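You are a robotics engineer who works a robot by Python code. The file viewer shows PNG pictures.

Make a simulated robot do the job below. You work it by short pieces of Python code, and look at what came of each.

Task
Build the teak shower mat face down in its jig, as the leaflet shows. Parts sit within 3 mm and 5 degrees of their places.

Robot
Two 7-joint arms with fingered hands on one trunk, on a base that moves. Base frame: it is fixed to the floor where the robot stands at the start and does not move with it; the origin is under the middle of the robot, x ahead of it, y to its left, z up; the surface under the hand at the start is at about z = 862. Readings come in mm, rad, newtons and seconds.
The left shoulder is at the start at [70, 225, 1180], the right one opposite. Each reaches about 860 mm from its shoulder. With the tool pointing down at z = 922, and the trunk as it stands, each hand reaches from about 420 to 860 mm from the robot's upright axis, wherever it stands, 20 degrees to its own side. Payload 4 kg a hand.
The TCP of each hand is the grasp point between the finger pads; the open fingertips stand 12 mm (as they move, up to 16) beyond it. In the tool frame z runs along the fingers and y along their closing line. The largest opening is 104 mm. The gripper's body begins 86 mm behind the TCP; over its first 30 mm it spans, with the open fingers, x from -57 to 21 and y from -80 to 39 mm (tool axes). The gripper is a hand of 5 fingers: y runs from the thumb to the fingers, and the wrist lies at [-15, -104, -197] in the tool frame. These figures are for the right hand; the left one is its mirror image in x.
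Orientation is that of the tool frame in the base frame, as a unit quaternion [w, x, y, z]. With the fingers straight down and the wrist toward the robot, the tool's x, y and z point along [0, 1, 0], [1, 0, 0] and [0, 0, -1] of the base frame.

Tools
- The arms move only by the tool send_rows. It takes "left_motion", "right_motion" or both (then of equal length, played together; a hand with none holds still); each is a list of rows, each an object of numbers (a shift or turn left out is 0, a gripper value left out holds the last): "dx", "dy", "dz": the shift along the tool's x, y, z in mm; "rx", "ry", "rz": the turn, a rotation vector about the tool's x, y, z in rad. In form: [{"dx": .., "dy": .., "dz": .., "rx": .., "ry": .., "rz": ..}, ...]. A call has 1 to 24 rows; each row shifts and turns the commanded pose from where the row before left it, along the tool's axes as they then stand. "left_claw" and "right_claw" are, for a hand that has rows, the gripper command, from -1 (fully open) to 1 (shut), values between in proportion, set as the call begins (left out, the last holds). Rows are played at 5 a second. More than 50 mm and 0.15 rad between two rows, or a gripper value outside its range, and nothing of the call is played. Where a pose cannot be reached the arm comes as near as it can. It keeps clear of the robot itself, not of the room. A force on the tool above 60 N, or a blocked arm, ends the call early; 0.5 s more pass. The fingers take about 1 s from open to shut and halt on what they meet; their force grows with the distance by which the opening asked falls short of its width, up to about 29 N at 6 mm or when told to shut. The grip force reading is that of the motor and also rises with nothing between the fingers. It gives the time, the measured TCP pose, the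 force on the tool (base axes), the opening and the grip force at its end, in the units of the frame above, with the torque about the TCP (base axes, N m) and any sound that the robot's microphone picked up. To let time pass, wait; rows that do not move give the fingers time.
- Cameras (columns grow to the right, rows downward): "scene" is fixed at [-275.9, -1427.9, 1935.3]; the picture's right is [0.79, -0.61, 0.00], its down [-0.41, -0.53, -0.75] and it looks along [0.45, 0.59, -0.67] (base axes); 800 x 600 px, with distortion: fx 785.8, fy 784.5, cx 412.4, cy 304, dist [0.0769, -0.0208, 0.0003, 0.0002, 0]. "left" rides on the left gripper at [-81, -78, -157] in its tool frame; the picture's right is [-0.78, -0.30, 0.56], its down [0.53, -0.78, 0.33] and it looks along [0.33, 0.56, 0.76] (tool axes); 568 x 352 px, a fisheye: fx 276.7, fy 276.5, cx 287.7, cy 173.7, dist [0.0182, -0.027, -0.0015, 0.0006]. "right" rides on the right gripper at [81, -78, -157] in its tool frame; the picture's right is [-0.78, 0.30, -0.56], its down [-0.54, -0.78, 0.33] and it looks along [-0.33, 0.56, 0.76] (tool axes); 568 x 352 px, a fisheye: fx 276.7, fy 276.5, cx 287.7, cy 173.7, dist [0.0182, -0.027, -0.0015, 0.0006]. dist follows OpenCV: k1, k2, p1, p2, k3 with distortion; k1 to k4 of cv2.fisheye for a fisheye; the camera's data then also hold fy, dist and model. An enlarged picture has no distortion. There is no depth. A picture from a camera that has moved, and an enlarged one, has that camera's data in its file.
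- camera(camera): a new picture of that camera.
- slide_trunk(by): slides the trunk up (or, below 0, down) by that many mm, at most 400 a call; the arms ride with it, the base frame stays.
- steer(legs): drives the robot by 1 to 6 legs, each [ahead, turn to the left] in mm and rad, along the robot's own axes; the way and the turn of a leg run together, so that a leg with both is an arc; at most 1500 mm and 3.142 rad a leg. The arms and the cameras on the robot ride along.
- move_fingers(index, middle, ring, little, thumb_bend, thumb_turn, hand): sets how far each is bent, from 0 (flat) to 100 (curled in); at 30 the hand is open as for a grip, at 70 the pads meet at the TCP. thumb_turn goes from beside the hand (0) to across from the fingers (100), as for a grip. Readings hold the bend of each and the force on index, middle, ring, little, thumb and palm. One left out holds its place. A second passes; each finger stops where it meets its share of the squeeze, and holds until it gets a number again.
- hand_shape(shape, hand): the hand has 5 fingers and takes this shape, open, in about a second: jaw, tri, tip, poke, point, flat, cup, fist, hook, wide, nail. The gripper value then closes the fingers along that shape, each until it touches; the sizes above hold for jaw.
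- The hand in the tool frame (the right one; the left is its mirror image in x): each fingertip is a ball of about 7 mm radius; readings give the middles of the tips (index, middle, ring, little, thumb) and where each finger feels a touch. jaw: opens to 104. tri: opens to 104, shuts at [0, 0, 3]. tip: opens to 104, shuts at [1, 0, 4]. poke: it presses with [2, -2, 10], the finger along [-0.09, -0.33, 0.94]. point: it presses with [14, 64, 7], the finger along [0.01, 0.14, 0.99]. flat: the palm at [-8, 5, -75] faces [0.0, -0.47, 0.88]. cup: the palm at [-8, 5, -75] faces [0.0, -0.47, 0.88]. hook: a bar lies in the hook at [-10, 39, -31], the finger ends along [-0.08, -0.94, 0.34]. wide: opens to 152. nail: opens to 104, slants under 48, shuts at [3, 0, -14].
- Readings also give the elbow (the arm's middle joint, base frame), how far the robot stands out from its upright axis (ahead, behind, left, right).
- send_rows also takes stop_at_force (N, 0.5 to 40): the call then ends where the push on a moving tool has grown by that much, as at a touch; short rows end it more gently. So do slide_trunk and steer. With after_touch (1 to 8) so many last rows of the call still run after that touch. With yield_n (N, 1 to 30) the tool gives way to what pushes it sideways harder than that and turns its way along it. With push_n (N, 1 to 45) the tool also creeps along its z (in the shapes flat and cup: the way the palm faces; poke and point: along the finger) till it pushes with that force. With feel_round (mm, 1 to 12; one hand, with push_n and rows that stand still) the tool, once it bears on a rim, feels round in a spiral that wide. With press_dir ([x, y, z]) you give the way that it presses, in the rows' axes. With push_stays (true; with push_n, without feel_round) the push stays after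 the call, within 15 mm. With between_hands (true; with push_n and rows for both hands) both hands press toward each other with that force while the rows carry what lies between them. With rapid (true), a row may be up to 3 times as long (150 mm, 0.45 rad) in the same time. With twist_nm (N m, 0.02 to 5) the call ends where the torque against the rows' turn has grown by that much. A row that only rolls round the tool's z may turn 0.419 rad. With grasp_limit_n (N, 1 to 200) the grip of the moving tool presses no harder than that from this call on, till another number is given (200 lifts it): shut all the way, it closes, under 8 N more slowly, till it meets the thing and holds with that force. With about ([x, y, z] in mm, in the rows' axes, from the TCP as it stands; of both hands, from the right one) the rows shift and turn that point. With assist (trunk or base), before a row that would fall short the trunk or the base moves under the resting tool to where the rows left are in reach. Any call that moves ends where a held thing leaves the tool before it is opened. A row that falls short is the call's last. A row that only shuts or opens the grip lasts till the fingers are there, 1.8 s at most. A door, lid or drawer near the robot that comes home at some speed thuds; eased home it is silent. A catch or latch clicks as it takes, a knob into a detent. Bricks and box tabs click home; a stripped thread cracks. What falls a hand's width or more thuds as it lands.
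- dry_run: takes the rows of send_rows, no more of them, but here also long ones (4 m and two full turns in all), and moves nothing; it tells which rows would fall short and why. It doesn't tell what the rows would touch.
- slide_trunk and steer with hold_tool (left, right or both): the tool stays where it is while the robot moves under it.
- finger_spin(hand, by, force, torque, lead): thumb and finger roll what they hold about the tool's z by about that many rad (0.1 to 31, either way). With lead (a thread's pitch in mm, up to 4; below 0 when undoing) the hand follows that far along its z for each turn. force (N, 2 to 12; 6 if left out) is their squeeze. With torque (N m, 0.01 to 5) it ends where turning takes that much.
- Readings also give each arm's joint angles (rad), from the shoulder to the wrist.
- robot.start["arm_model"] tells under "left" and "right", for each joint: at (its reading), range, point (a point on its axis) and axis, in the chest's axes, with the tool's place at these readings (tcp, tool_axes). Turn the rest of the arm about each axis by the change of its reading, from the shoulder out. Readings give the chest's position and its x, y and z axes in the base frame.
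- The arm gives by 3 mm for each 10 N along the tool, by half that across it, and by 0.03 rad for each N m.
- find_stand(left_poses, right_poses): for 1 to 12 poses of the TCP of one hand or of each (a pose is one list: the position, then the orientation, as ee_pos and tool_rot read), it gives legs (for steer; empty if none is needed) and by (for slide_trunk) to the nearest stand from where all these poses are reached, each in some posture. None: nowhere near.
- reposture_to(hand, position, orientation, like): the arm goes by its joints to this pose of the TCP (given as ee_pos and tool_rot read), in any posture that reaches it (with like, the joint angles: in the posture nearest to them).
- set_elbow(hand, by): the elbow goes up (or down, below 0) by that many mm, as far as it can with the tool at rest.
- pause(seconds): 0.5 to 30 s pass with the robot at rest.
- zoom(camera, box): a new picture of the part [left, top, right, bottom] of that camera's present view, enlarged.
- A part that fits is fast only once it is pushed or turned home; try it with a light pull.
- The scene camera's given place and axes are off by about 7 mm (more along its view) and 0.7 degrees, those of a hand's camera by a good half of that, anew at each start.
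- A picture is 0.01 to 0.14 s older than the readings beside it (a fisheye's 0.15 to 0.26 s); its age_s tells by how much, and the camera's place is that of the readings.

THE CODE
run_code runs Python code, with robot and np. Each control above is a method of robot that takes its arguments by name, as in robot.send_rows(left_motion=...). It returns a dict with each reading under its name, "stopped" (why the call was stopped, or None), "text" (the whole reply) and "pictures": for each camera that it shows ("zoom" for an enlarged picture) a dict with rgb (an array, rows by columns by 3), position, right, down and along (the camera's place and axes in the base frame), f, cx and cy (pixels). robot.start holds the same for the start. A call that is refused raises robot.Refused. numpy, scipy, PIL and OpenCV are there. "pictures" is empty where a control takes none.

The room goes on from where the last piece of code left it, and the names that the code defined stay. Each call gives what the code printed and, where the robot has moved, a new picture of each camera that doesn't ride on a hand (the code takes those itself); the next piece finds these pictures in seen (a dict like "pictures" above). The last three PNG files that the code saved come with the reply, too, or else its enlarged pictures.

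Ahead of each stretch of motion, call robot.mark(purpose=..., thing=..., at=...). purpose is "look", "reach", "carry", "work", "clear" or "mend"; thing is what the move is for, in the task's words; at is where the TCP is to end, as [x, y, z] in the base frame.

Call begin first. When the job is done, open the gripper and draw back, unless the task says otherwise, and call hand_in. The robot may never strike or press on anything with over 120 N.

Request:
begin()

```text
The code runs in /workdir/runs/start0.
t: 0.0
left_ee_pos: [553.6, -83.3, 1180.1]
left_tool_rot: [0.0, 0.707, 0.707, 0.0]
left_contact_force: [-0.7, -0.1, 0.5]
left_moment: [-0.05, -0.02, 0.0]
left_opening: 104.0
left_gripper_force: 0.1
left_shape: jaw
left_bend: [30.0, 30.0, 30.0, 30.0, 30.0, 97.0]
left_finger forces: [0.0, 0.0, 0.1, 0.1, 0.1, 0.0]
left_fingertips: [[-6.3, 58.1, 2.9], [11.5, 58.8, 4.1], [27.3, 60.6, -0.3], [42.9, 57.0, -19.3], [0.6, -58.9, 2.7]]
left_joint angles: [1.948, 0.061, -1.433, 1.388, -1.859, 1.637, -1.843]
left_elbow: [374.9, 221.8, 1304.1]
right_ee_pos: [347.0, -451.3, 1080.6]
right_tool_rot: [-0.001, 0.707, 0.707, 0.0]
right_contact_force: [0.0, 0.5, 0.2]
right_moment: [-0.02, -0.01, 0.02]
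right_opening: 103.6
right_gripper_force: 0.1
right_shape: jaw
right_bend: [30.0, 30.0, 30.0, 30.0, 30.0, 97.0]
right_finger forces: [0.0, 0.0, 0.0, 0.1, 0.0, 0.0]
right_fingertips: [[5.9, 57.9, 2.5], [-10.4, 58.9, 3.8], [-28.2, 58.4, 0.4], [-42.4, 56.9, -19.3], [0.1, -59.0, 2.6]]
right_joint angles: [-0.223, 1.084, 1.007, 2.253, 1.377, -1.822, 0.262]
right_elbow: [51.6, -524.6, 1041.1]
trunk travel left (down, up): [-675.0, 265.0]
robot x, y, heading: [1.8, -3.5, 0.002]
stands out: [630.0, 270.0, 308.0, 593.0]
chest position: [0.3, -0.8, 1179.9]
chest axes: [[1.0, 0.0, -0.0002], [0.0, 1.0, 0.0002], [0.0002, -0.0002, 1.0]]
at 0 s; pictures: scene
```

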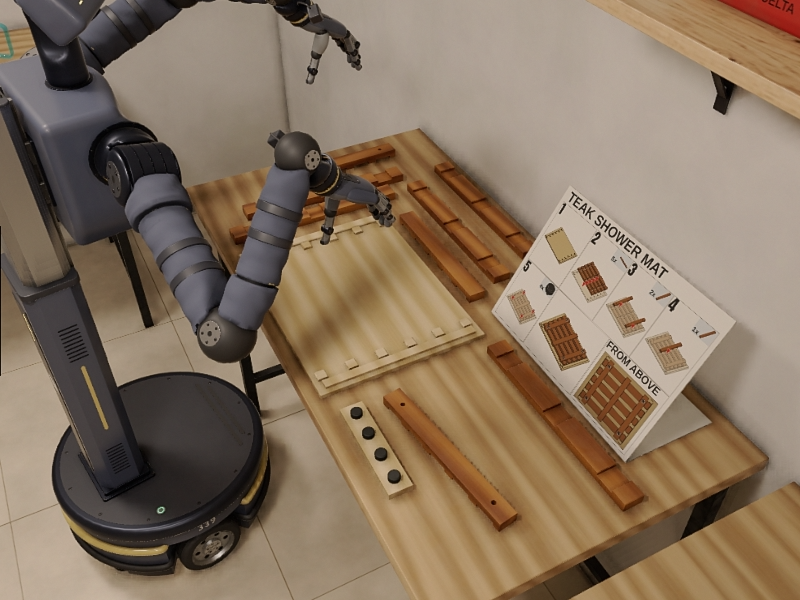

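```python
import json
print({k:(v if k not in ('pictures',) else None) for k,v in robot.start.items() if k not in('text',)})
from PIL import Image
def save(p,name,scale=1):
    im=Image.fromarray(np.asarray(p['rgb']).astype(np.uint8))
    if scale!=1: im=im.resize((int(im.width*scale),int(im.height*scale)),Image.LANCZOS)
    im.save(name)
r=robot.zoom(camera='scene',box=[480,175,750,475])
print(r['text'])
z=r['pictures']['zoom']; print({k:v for k,v in z.items() if k!='rgb'}, z['rgb'].shape)
save(z,'leaf.png')
```

```text
{'stopped': None, 't': 0.0, 'left_ee_pos': [553.6, -83.3, 1180.1], 'left_tool_rot': [0.0, 0.707, 0.707, 0.0], 'left_contact_force': [-0.7, -0.1, 0.5], 'left_moment': [-0.05, -0.02, 0.0], 'left_opening': 104.0, 'left_gripper_force': 0.1, 'left_shape': 'jaw', 'left_bend': [30.0, 30.0, 30.0, 30.0, 30.0, 97.0], 'left_finger forces': [0.0, 0.0, 0.1, 0.1, 0.1, 0.0], 'left_fingertips': [[-6.3, 58.1, 2.9], [11.5, 58.8, 4.1], [27.3, 60.6, -0.3], [42.9, 57.0, -19.3], [0.6, -58.9, 2.7]], 'left_joint angles': [1.948, 0.061, -1.433, 1.388, -1.859, 1.637, -1.843], 'left_elbow': [374.9, 221.8, 1304.1], 'right_ee_pos': [347.0, -451.3, 1080.6], 'right_tool_rot': [-0.001, 0.707, 0.707, 0.0], 'right_contact_force': [0.0, 0.5, 0.2], 'right_moment': [-0.02, -0.01, 0.02], 'right_opening': 103.6, 'right_gripper_force': 0.1, 'right_shape': 'jaw', 'right_bend': [30.0, 30.0, 30.0, 30.0, 30.0, 97.0], 'right_finger forces': [0.0, 0.0, 0.0, 0.1, 0.0, 0.0], 'right_fingertips': [[5.9, 57.9, 2.5], [-10.4, 58.9, 3.8], [-28.2, 58.4, 0.4], [-42.4, 56.9, -19.3], [0.1, -59.0, 2.6]], 'right_joint angles': [-0.223, 1.084, 1.007, 2.253, 1.377, -1.822, 0.262], 'right_elbow': [51.6, -524.6, 1041.1], 'trunk travel left (down, up)': [-675.0, 265.0], 'robot x, y, heading': [1.8, -3.5, 0.002], 'stands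 out': [630.0, 270.0, 308.0, 593.0], 'chest position': [0.3, -0.8, 1179.9], 'chest axes': [[1.0, 0.0, -0.0002], [0.0, 1.0, 0.0002], [0.0002, -0.0002, 1.0]], 'pictures': None, 'arm_model': {'left': {'at': [1.94709, 0.06074, -1.43274, 1.38719, -1.8579, 1.63764, -1.84289], 'range': [[-1.15192, 2.96706], [-0.40143, 2.56563], [-2.56563, 2.56563], [0.03491, 2.51327], [-2.86234, 2.86234], [-2.00713, 2.00713], [-3.00197, 3.00197]], 'point': [[69.8, 155.2, 0.0], [69.8, 225.2, 0.0], [161.7, 231.3, 36.3], [376.3, 225.6, 124.1], [411.8, 135.0, 152.1], [448.7, -67.5, 197.4], [481.8, -67.5, 153.4]], 'axis': [[0.0, -1.0, 0.0002], [-0.3676, 0.0002, 0.93], [-0.9283, -0.0609, -0.3669], [0.3718, -0.1376, -0.918], [-0.1748, 0.9609, -0.2148], [0.7691, 0.2695, 0.5796], [-0.6018, -0.0004, 0.7987]], 'slides': [False, False, False, False, False, False, False], 'tcp': [553.1, -82.4, 0.1], 'tool_axes': [[-0.0008, 1.0, -0.0001], [1.0, 0.0008, -0.0001], [-0.0001, -0.0001, -1.0]]}, 'right': {'at': [-0.2234, 1.08455, 1.00723, 2.25357, 1.37724, -1.82143, 0.26267], 'range': [[-1.15192, 2.96706], [-0.40143, 2.56563], [-2.56563, 2.56563], [0.03491, 2.51327], [-2.86234, 2.86234], [-2.00713, 2.00713], [-3.00197, 3.00197]], 'point': [[69.8, -154.8, 0.1], [69.8, -224.8, 0.1], [59.6, -312.3, -45.0], [49.4, -524.4, -138.0], [115.8, -518.2, -61.9], [241.8, -465.2, 98.6], [274.9, -465.2, 54.7]], 'axis': [[0.0, -1.0, 0.0002], [-0.9752, 0.0, 0.2213], [-0.1034, -0.8842, -0.4556], [-0.7199, -0.2495, 0.6477], [0.5978, 0.2514, 0.7612], [0.2077, -0.9657, 0.1558], [0.6018, 0.0006, -0.7987]], 'slides': [False, False, False, False, False, False, False], 'tcp': [346.2, -450.1, -98.6], 'tool_axes': [[-0.0003, 1.0, 0.0005], [1.0, 0.0003, -0.0001], [-0.0001, 0.0005, -1.0]]}}}
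2.01 times; it has an f, cx and cy of its own
{'position': array([ -275.9, -1427.9,  1935.3]), 'right': array([ 0.794 , -0.6079,  0.    ]), 'down': array([-0.405 , -0.5289, -0.7458]), 'along': array([ 0.4534,  0.5922, -0.6662]), 'f': 1578.8, 'cx': -2.3, 'cy': 258.9, 'age_s': 0.118} (602, 800, 3)
at 0 s; pictures: leaf.png
```

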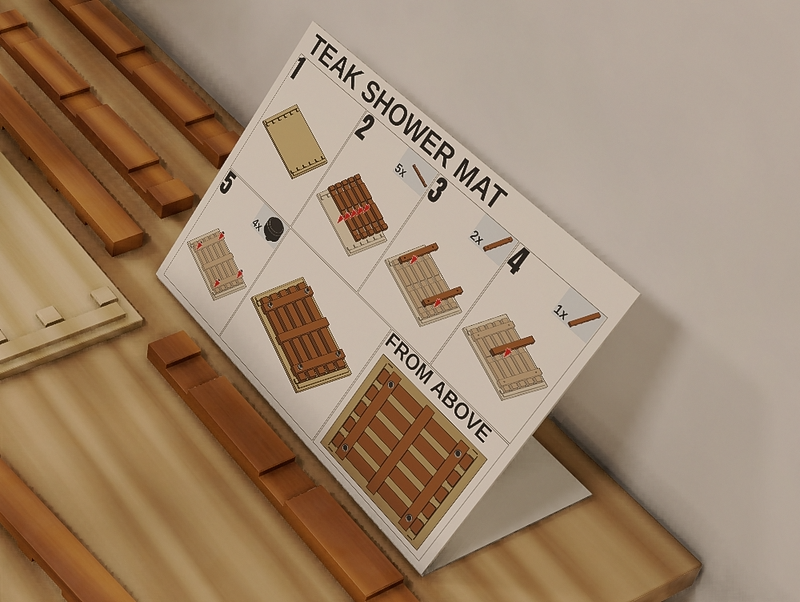

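```python
def Z(box,name,cam='scene'):
    r=robot.zoom(camera=cam,box=box); z=r['pictures']['zoom']; save(z,name); return z
Z([545,215,655,320],'a.png');Z([595,265,725,390],'b.png');Z([500,265,665,450],'c.png')
```

```text
at 0 s; pictures: a.png, b.png, c.png
```

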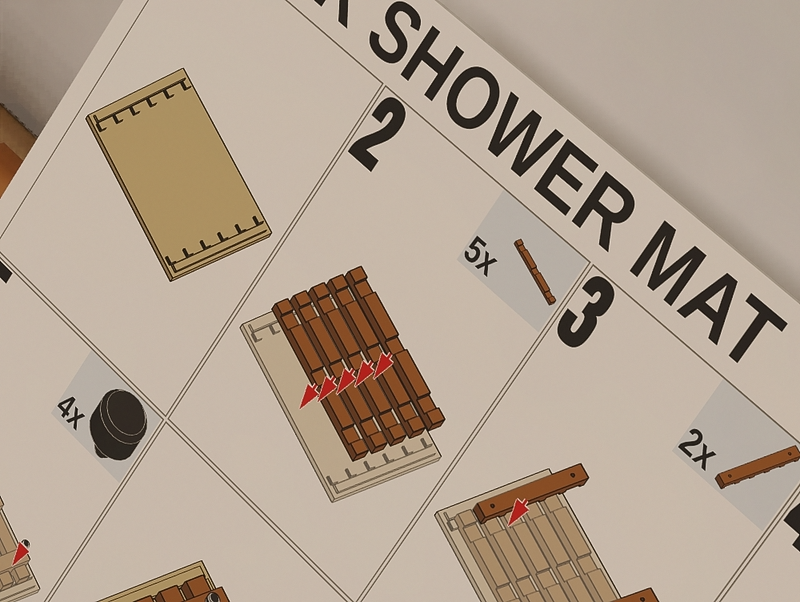

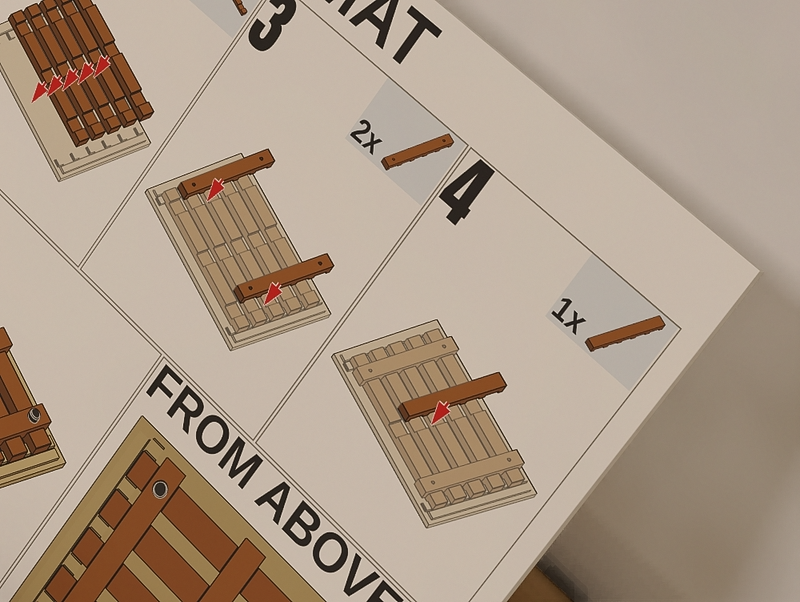

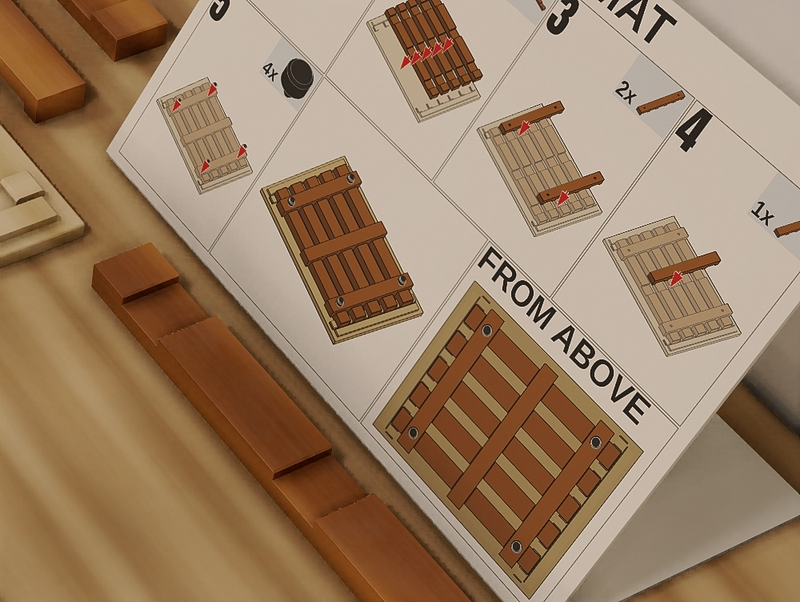

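```python
z1=Z([215,125,425,280],'a.png');z2=Z([380,145,550,310],'b.png');z3=Z([300,310,660,540],'c.png')
```

```text
at 0 s; pictures: a.png, b.png, c.png
```

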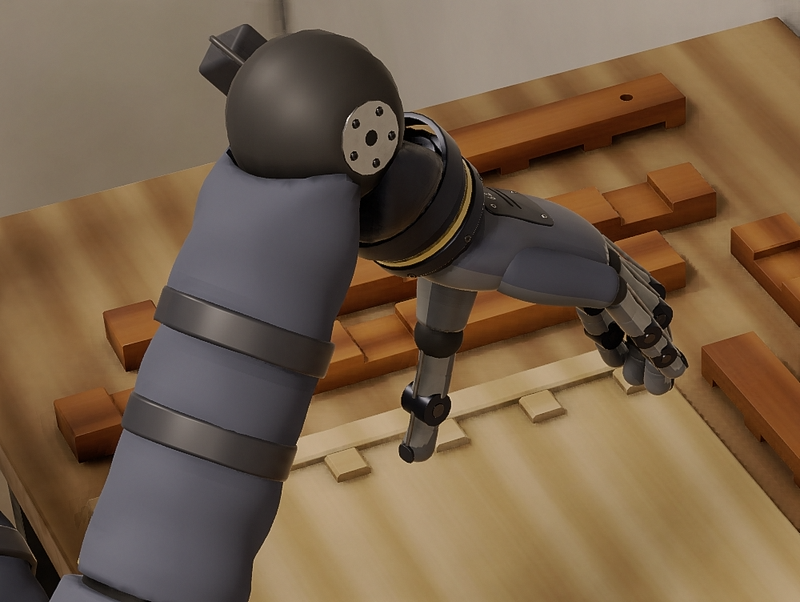

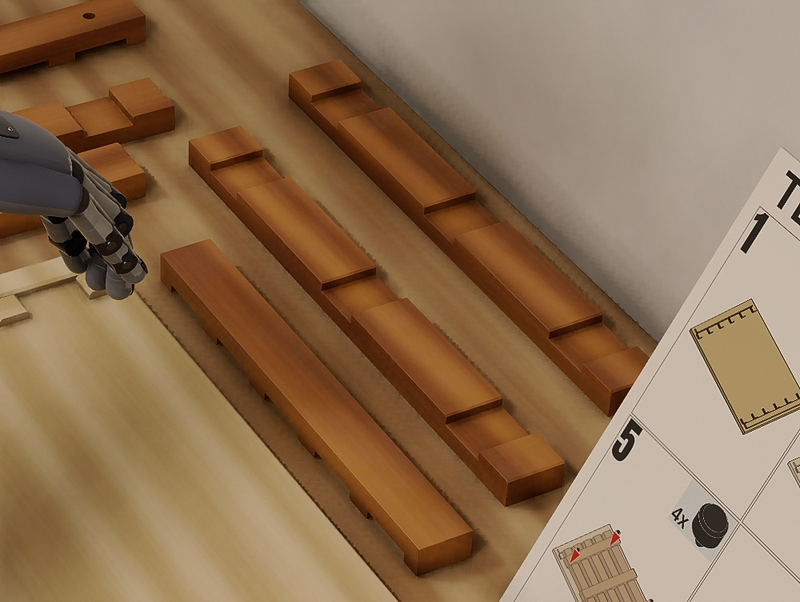

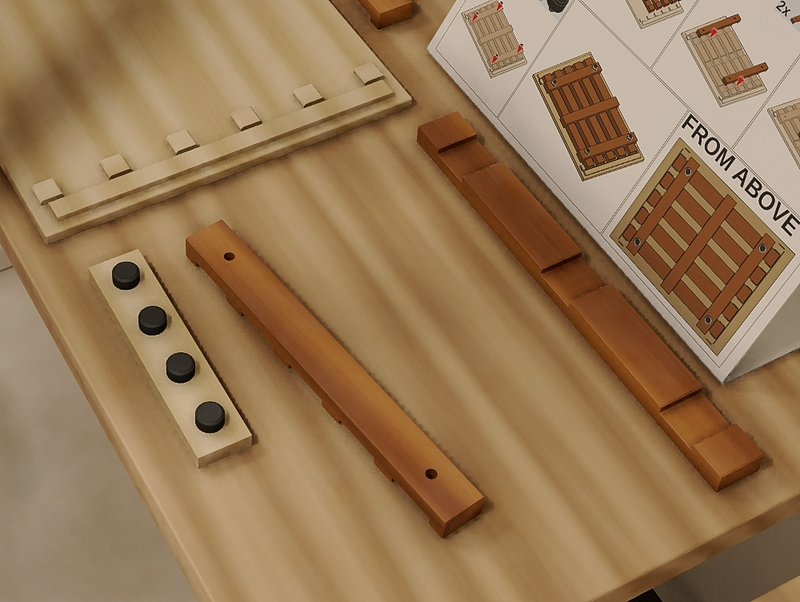

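```python
S0=robot.camera(camera='scene')['pictures']['scene']
L0=robot.camera(camera='left')['pictures']['left']
R0=robot.camera(camera='right')['pictures']['right']
for p in (S0,L0,R0): print({k:v for k,v in p.items() if k!='rgb'})
save(L0,'a.png',2);save(R0,'b.png',2)
```

```text
{'position': array([ -275.9, -1427.9,  1935.3]), 'right': array([ 0.794 , -0.6079,  0.    ]), 'down': array([-0.405 , -0.5289, -0.7458]), 'along': array([ 0.4534,  0.5922, -0.6662]), 'f': 785.8, 'cx': 412.4, 'cy': 304.0, 'fy': 784.5, 'dist': array([ 0.0769, -0.0208,  0.0003,  0.0002,  0.    ]), 'model': 'radial', 'age_s': 0.118}
{'position': array([ 475.7, -163.6, 1336.8]), 'right': array([-0.2958, -0.7765, -0.5564]), 'down': array([-0.7776,  0.534 , -0.3319]), 'along': array([ 0.5548,  0.3345, -0.7617]), 'f': 276.7, 'cx': 287.7, 'cy': 173.7, 'fy': 276.5, 'dist': array([ 0.0182, -0.027 , -0.0015,  0.0006]), 'model': 'fisheye', 'age_s': 0.218}
{'position': array([ 271. , -368.4, 1237.9]), 'right': array([ 0.2965, -0.776 ,  0.5567]), 'down': array([-0.7762, -0.5354, -0.3329]), 'along': array([ 0.5564, -0.3333, -0.761 ]), 'f': 276.7, 'cx': 287.7, 'cy': 173.7, 'fy': 276.5, 'dist': array([ 0.0182, -0.027 , -0.0015,  0.0006]), 'model': 'fisheye', 'age_s': 0.198}
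at 0 s; pictures: a.png, b.png
```

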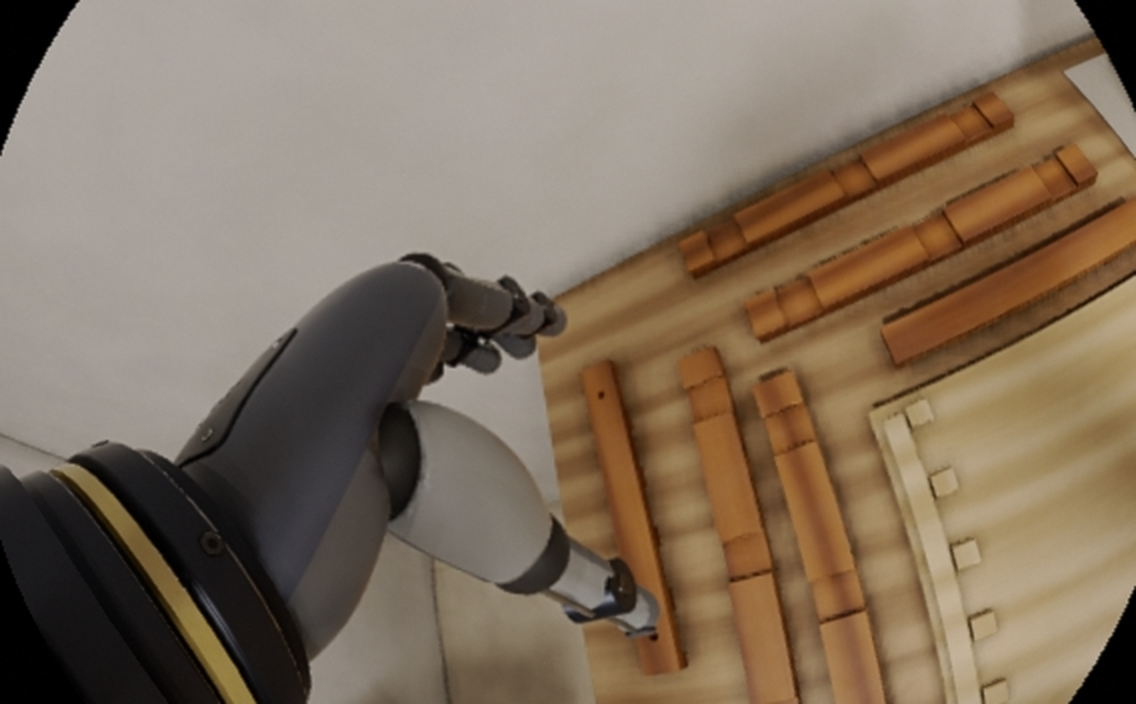

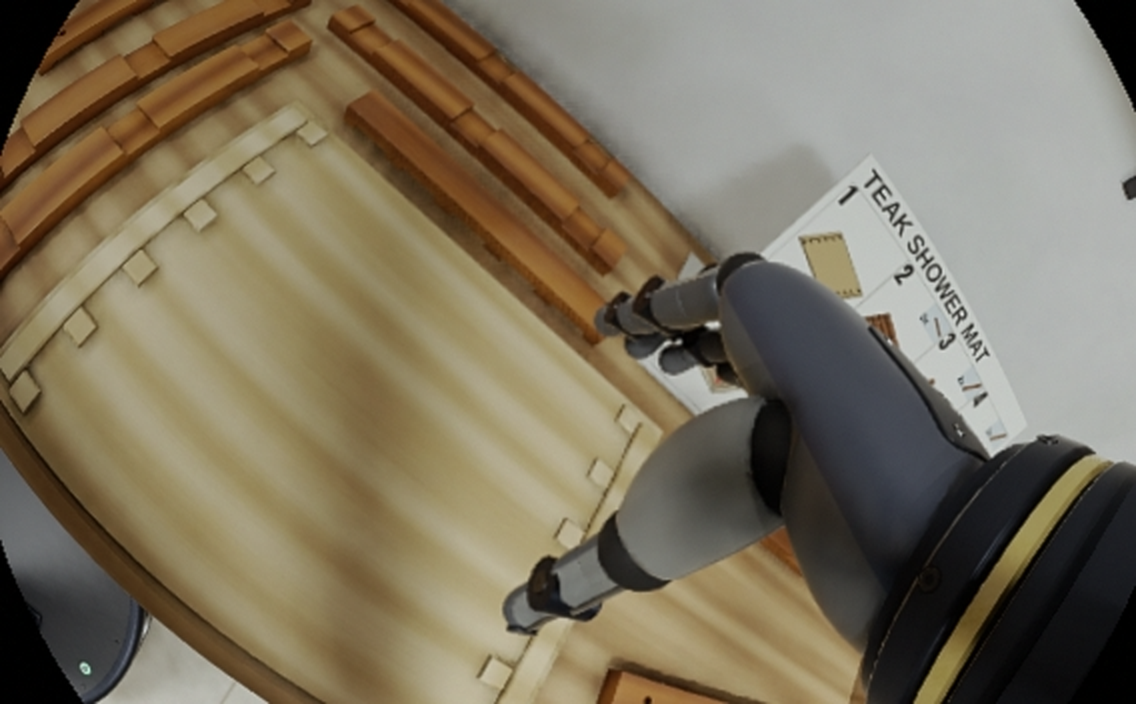

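```python
import cv2
from scipy.spatial.transform import Rotation as Rot
def camR(p): return np.array([p['right'],p['down'],p['along']],float)
def proj(p,P):
    P=np.asarray(P,float); sh=P.shape[:-1]
    X=(P.reshape(-1,3)-np.asarray(p['position']))@camR(p).T
    m=p.get('model'); f=p['f']; fy=p.get('fy',f)
    if m=='fisheye':
        k=p['dist']; r=np.hypot(X[:,0],X[:,1]); th=np.arctan2(r,X[:,2])
        td=th*(1+k[0]*th**2+k[1]*th**4+k[2]*th**6+k[3]*th**8)
        td=np.where(th>1.45,10,td)
        x=X[:,0]/np.maximum(r,1e-9)*td; y=X[:,1]/np.maximum(r,1e-9)*td
    else:
        x=X[:,0]/X[:,2]; y=X[:,1]/X[:,2]
        if m=='radial':
            k1,k2,p1,p2,k3=p['dist']; r2=x*x+y*y; s=1+k1*r2+k2*r2**2+k3*r2**3
            x,y=x*s+2*p1*x*y+p2*(r2+2*x*x), y*s+p1*(r2+2*y*y)+2*p2*x*y
        x=np.where(X[:,2]>0,x,100)
    return np.stack([f*x+p['cx'],fy*y+p['cy']],-1).reshape(sh+(2,))
def ray(p,uv):
    uv=np.asarray(uv,float).reshape(-1,2); m=p.get('model'); f=p['f']; fy=p.get('fy',f)
    K=np.array([[f,0,p['cx']],[0,fy,p['cy']],[0,0,1.]])
    if m=='fisheye': n=cv2.fisheye.undistortPoints(uv[:,None],K,np.array(p['dist'],float))[:,0]
    elif m=='radial': n=cv2.undistortPoints(uv[:,None],K,np.array(p['dist'],float))[:,0]
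    else: n=(uv-[p['cx'],p['cy']])/[f,fy]
    d=np.c_[n,np.ones(len(n))]@camR(p); return d/np.linalg.norm(d,axis=1,keepdims=True)
def bp(p,uv,z):
    d=ray(p,uv); o=np.asarray(p['position'],float); t=(z-o[2])/d[:,2]
    return (o+d*t[:,None]).squeeze()
def ortho(p,z,x0,x1,y0,y1,s=1.0,grid=50,name=None):
    # picture: up = +x, left = +y
    xs=np.arange(x1,x0,-1/s); ys=np.arange(y1,y0,-1/s)
    Y,X=np.meshgrid(ys,xs); P=np.stack([X,Y,np.full_like(X,z)],-1)
    uv=proj(p,P).astype(np.float32)
    im=cv2.remap(np.ascontiguousarray(p['rgb']).astype(np.uint8),uv[...,0],uv[...,1],cv2.INTER_CUBIC)
    if grid:
        ov=im.copy()
        for x in range(int(np.ceil(x0/grid))*grid,int(x1)+1,grid):
            r=int(round((x1-x)*s)); cv2.line(ov,(0,r),(im.shape[1],r),(0,255,255),1); cv2.putText(im,str(x),(2,r-2),0,0.4,(0,255,255),1);cv2.putText(ov,str(x),(2,r-2),0,0.4,(0,255,255),1)
        for y in range(int(np.ceil(y0/grid))*grid,int(y1)+1,grid):
            c=int(round((y1-y)*s)); cv2.line(ov,(c,0),(c,im.shape[0]),(0,255,255),1); cv2.putText(im,str(y),(c+2,12),0,0.4,(0,255,255),1);cv2.putText(ov,str(y),(c+2,12),0,0.4,(0,255,255),1)
        im=cv2.addWeighted(im,0.7,ov,0.3,0)
    if name: Image.fromarray(im).save(name)
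    return im
ortho(S0,880,200,900,-1000,250,1.0,50,'a.png')
ortho(L0,880,200,900,-700,250,1.2,50,'b.png')
ortho(R0,880,200,900,-700,250,1.2,50,'c.png');
```

```text
at 0 s; pictures: a.png, b.png, c.png
```

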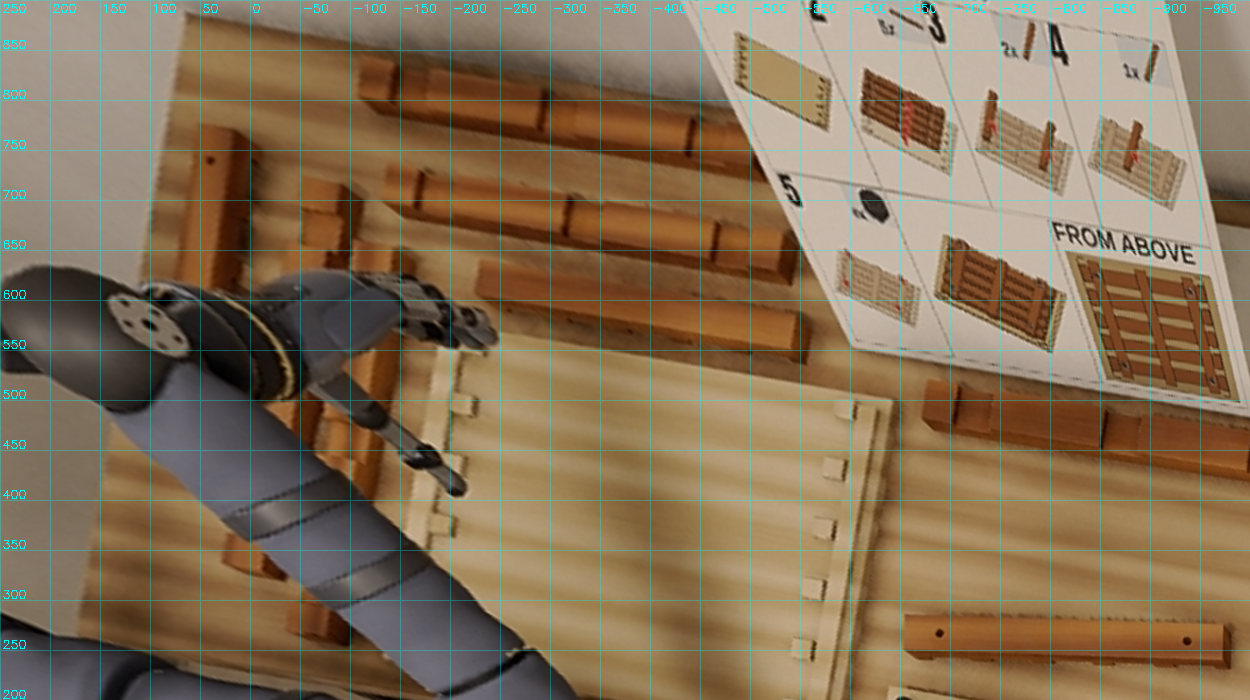

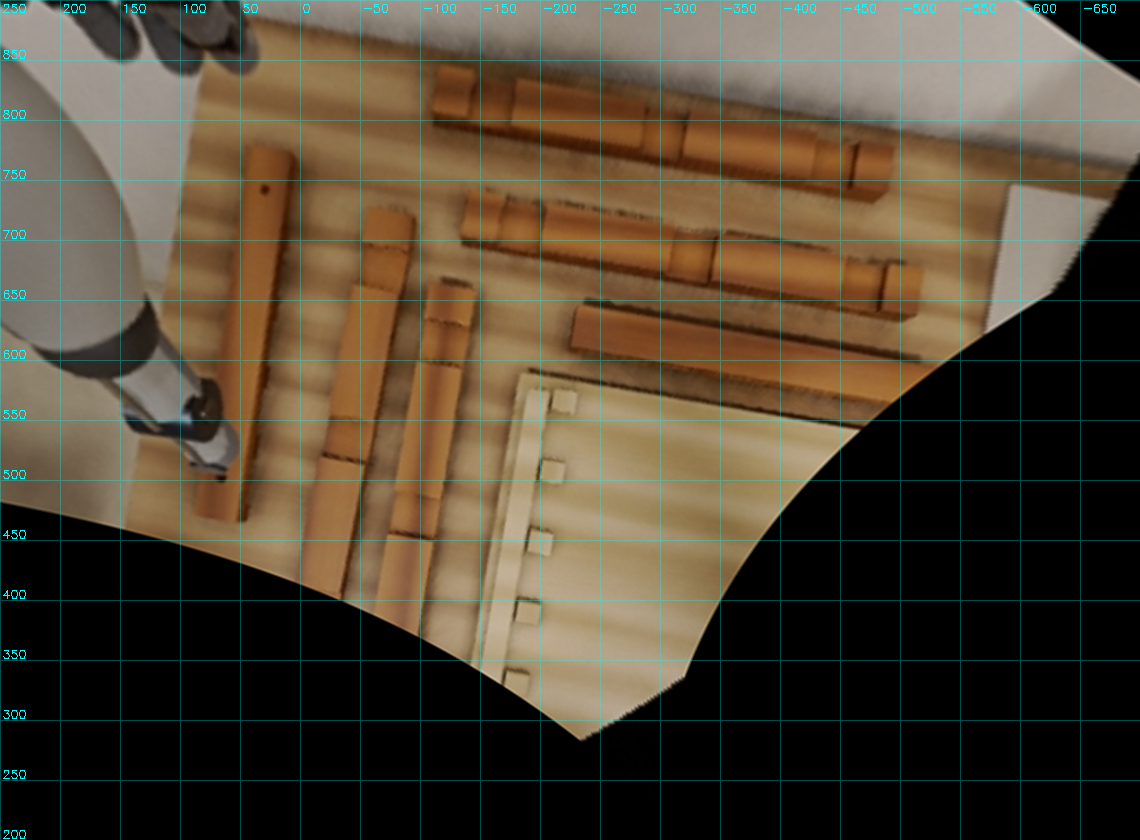

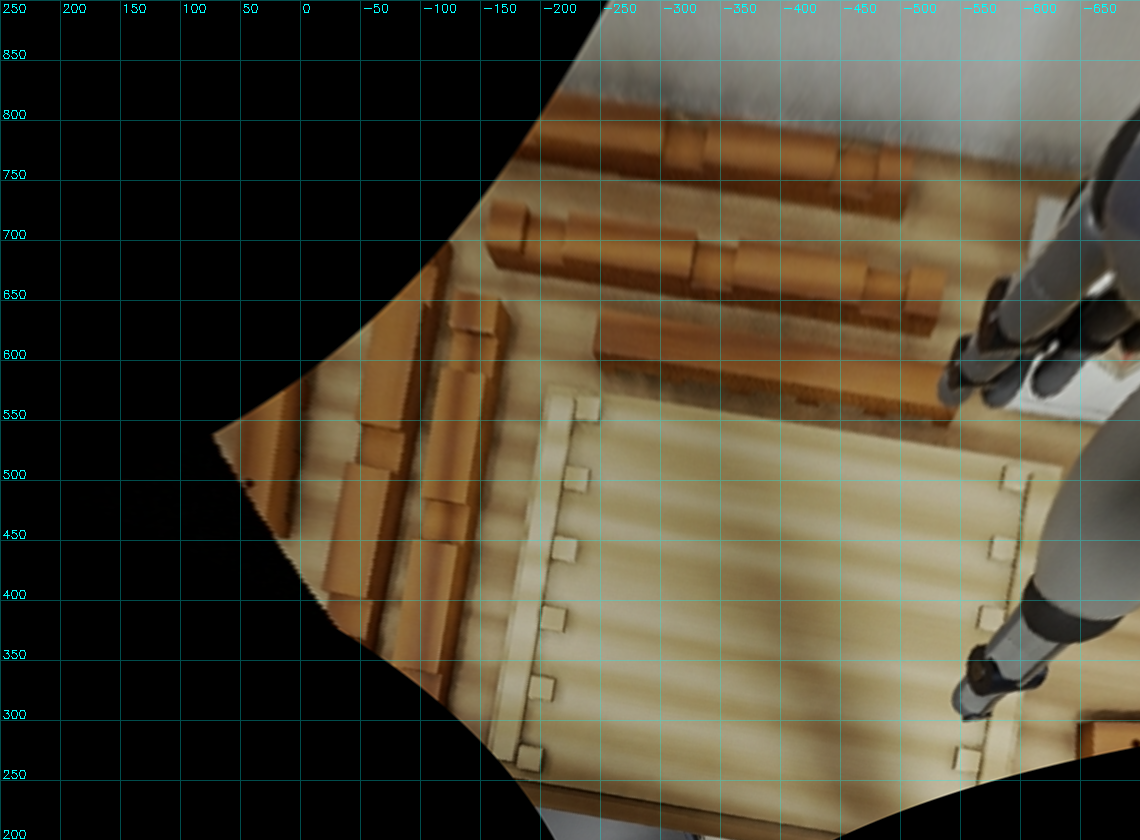

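```python
ZL1=Z([400,160,568,352],'a.png','left')
ZR1=Z([0,30,190,230],'b.png','right')
ZR2=Z([220,180,380,352],'c.png','right')
for p in (ZL1,ZR1,ZR2): print({k:(v if k!='rgb' else v.shape) for k,v in p.items()})
```

```text
{'position': array([ 475.7, -163.6, 1336.8]), 'right': array([-0.2958, -0.7765, -0.5564]), 'down': array([-0.7776,  0.534 , -0.3319]), 'along': array([ 0.5548,  0.3345, -0.7617]), 'f': 255.3, 'cx': 20.4, 'cy': 20.4, 'age_s': 0.218, 'rgb': (568, 568, 3)}
{'position': array([ 271. , -368.4, 1237.9]), 'right': array([ 0.2965, -0.776 ,  0.5567]), 'down': array([-0.7762, -0.5354, -0.3329]), 'along': array([ 0.5564, -0.3333, -0.761 ]), 'f': 227.0, 'cx': 486.7, 'cy': 486.7, 'age_s': 0.198, 'rgb': (568, 568, 3)}
{'position': array([ 271. , -368.4, 1237.9]), 'right': array([ 0.2965, -0.776 ,  0.5567]), 'down': array([-0.7762, -0.5354, -0.3329]), 'along': array([ 0.5564, -0.3333, -0.761 ]), 'f': 744.1, 'cx': 241.1, 'cy': -17.2, 'age_s': 0.198, 'rgb': (568, 568, 3)}
at 0 s; pictures: a.png, b.png, c.png
```

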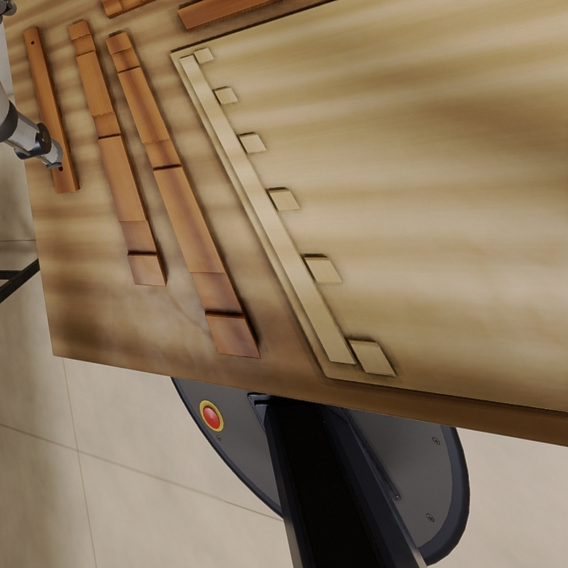

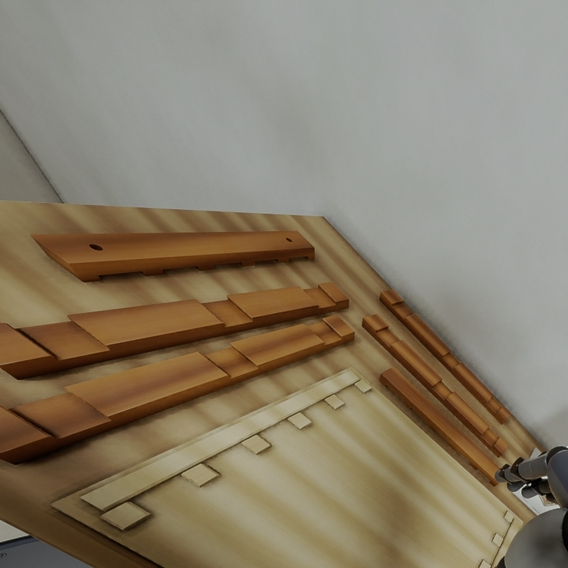

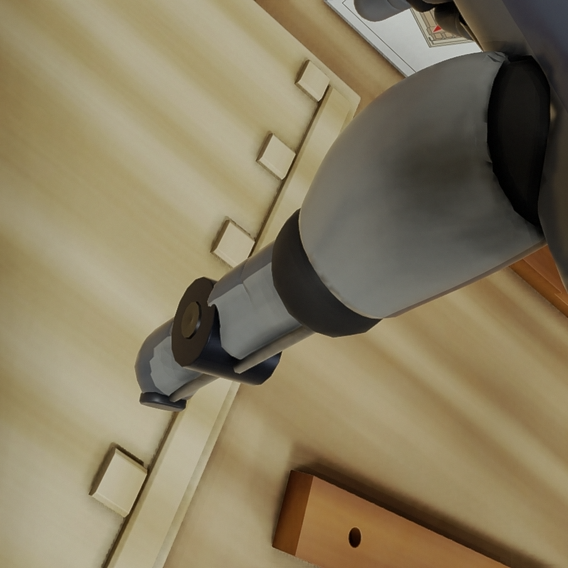

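```python
SIZE={'scene':(800,600),'left':(568,352),'right':(568,352)}
def zoom_at(cam,base,P,half):
    u,v=proj(base,P); W,H=SIZE[cam]
    hx=half; hy=half*(0.75 if cam=='scene' else 1)
    box=[int(max(0,u-hx)),int(max(0,v-hy)),int(min(W,u+hx)),int(min(H,v+hy))]
    if box[2]-box[0]<12 or box[3]-box[1]<12: return None
    try: z=robot.zoom(camera=cam,box=box)['pictures']['zoom']
    except robot.Refused as e:
        print('refused',e); return None
    z=dict(z); z['cam']=cam
    return z
def crop(p,P,h=30,s=4,label=''):
    im=ortho(p,P[2],P[0]-h,P[0]+h,P[1]-h,P[1]+h,s,0)
    im=np.ascontiguousarray(im[:int(2*h*s),:int(2*h*s)])
    cv2.putText(im,label,(3,12),0,0.45,(0,255,255),1)
    cv2.rectangle(im,(0,0),(im.shape[1]-1,im.shape[0]-1),(0,0,0),1)
    return im
def montage(ims,n,name):
    h,w=ims[0].shape[:2]; rows=(len(ims)+n-1)//n
    M=np.zeros((rows*h,n*w,3),np.uint8)
    for i,im in enumerate(ims): M[i//n*h:i//n*h+h,i%n*w:i%n*w+w]=im
    Image.fromarray(M).save(name); return M
ortho(S0,880,0,650,-1150,-450,1.5,50,'a.png')
zs=zoom_at('scene',S0,[380,-600,878],100); ortho(zs,878,150,560,-680,-500,2.5,50,'b.png')
zs=zoom_at('scene',S0,[230,-560,878],66); save(zs,'c.png')
```

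```text
at 0 s; pictures: a.png, b.png, c.png
```

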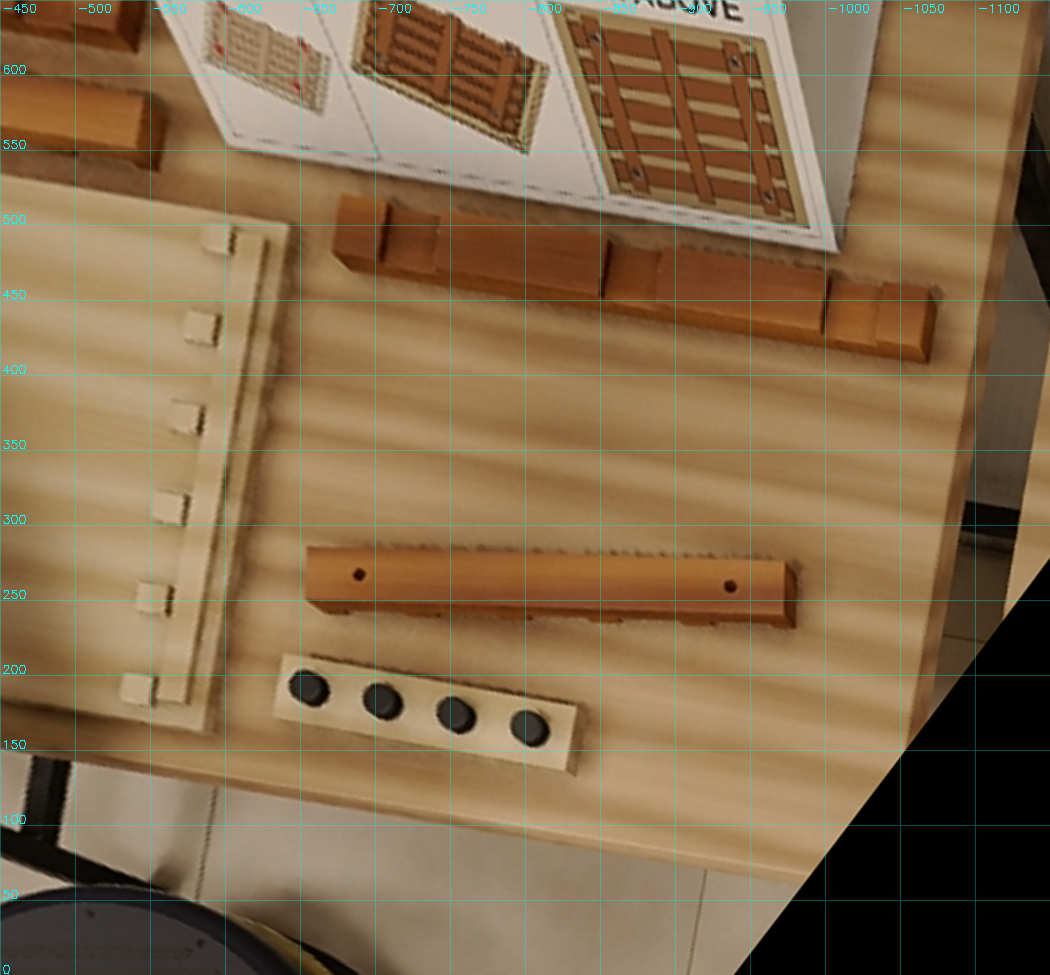

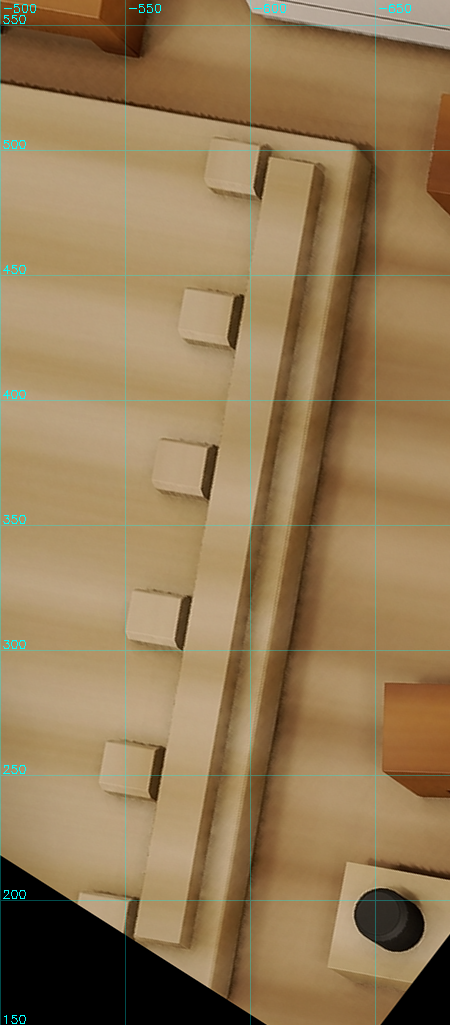

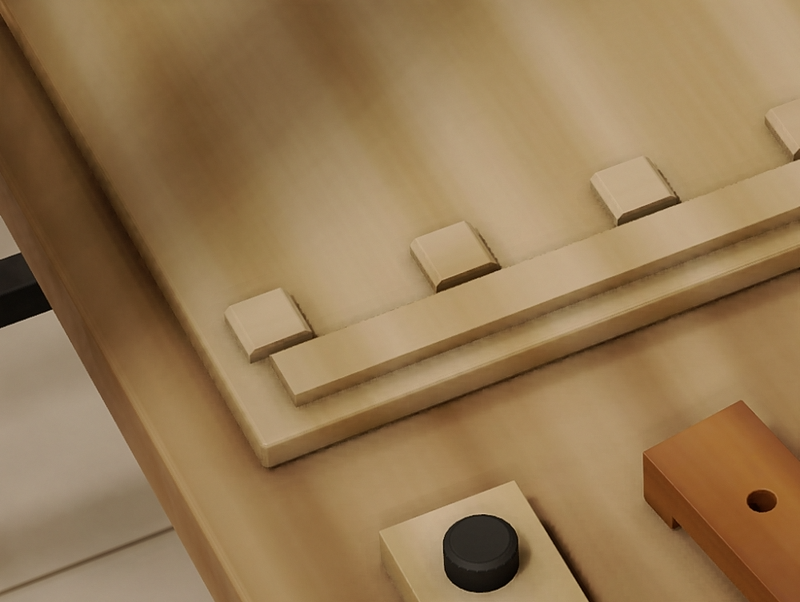

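```python
def jl(i,a,b): return [a[0]+(b[0]-a[0])*i/5,a[1]+(b[1]-a[1])*i/5,878]
views={'scene':S0,'left':L0,'right':R0}
items=[]
for i in range(6): items.append(('left','JL%d'%i,jl(i,(565,-220),(273,-170))))
items+= [('left','H1a',[743,30,884]),('left','H1b',[503,65,884])]
for i in range(6): items.append(('right','JL%d'%i,jl(i,(560,-240),(268,-191))))
for i in (0,1,2,4): items.append(('right','JR%d'%i,jl(i,(502,-595),(208,-545))))
items+= [('right','H1a',[735,10,884]),('right','H1b',[495,42,884]),('right','H2a',[280,-690,884])]
for i in range(6): items.append(('scene','JR%d'%i,jl(i,(493,-594),(193,-540))))
for i in (1,3): items.append(('scene','JL%d'%i,jl(i,(555,-225),(258,-172))))
items+= [('scene','H1a',[738,37,884]),('scene','H2a',[265,-691,884]),('scene','H2b',[257,-937,884])]
def zoom_at(cam,base,P,half):
    u,v=proj(base,P); W,H=SIZE[cam]
    hx=half; hy=half*(0.75 if cam=='scene' else 1)
    u=np.clip(u,hx,W-hx); v=np.clip(v,hy,H-hy)
    box=[int(u-hx),int(v-hy),int(u+hx),int(v+hy)]
    z=dict(robot.zoom(camera=cam,box=box)['pictures']['zoom']); z['cam']=cam
    return z
Zs=[];ims=[]
for k,(c,n,P) in enumerate(items):
    z=zoom_at(c,views[c],P,60 if c=='scene' else 45); Zs.append(z)
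    ims.append(crop(z,P,20,5,f'{k} {c[0]} {n}'))
montage(ims[:15],5,'a.png');montage(ims[15:],5,'b.png');
```

```text
at 0 s; pictures: a.png, b.png
```

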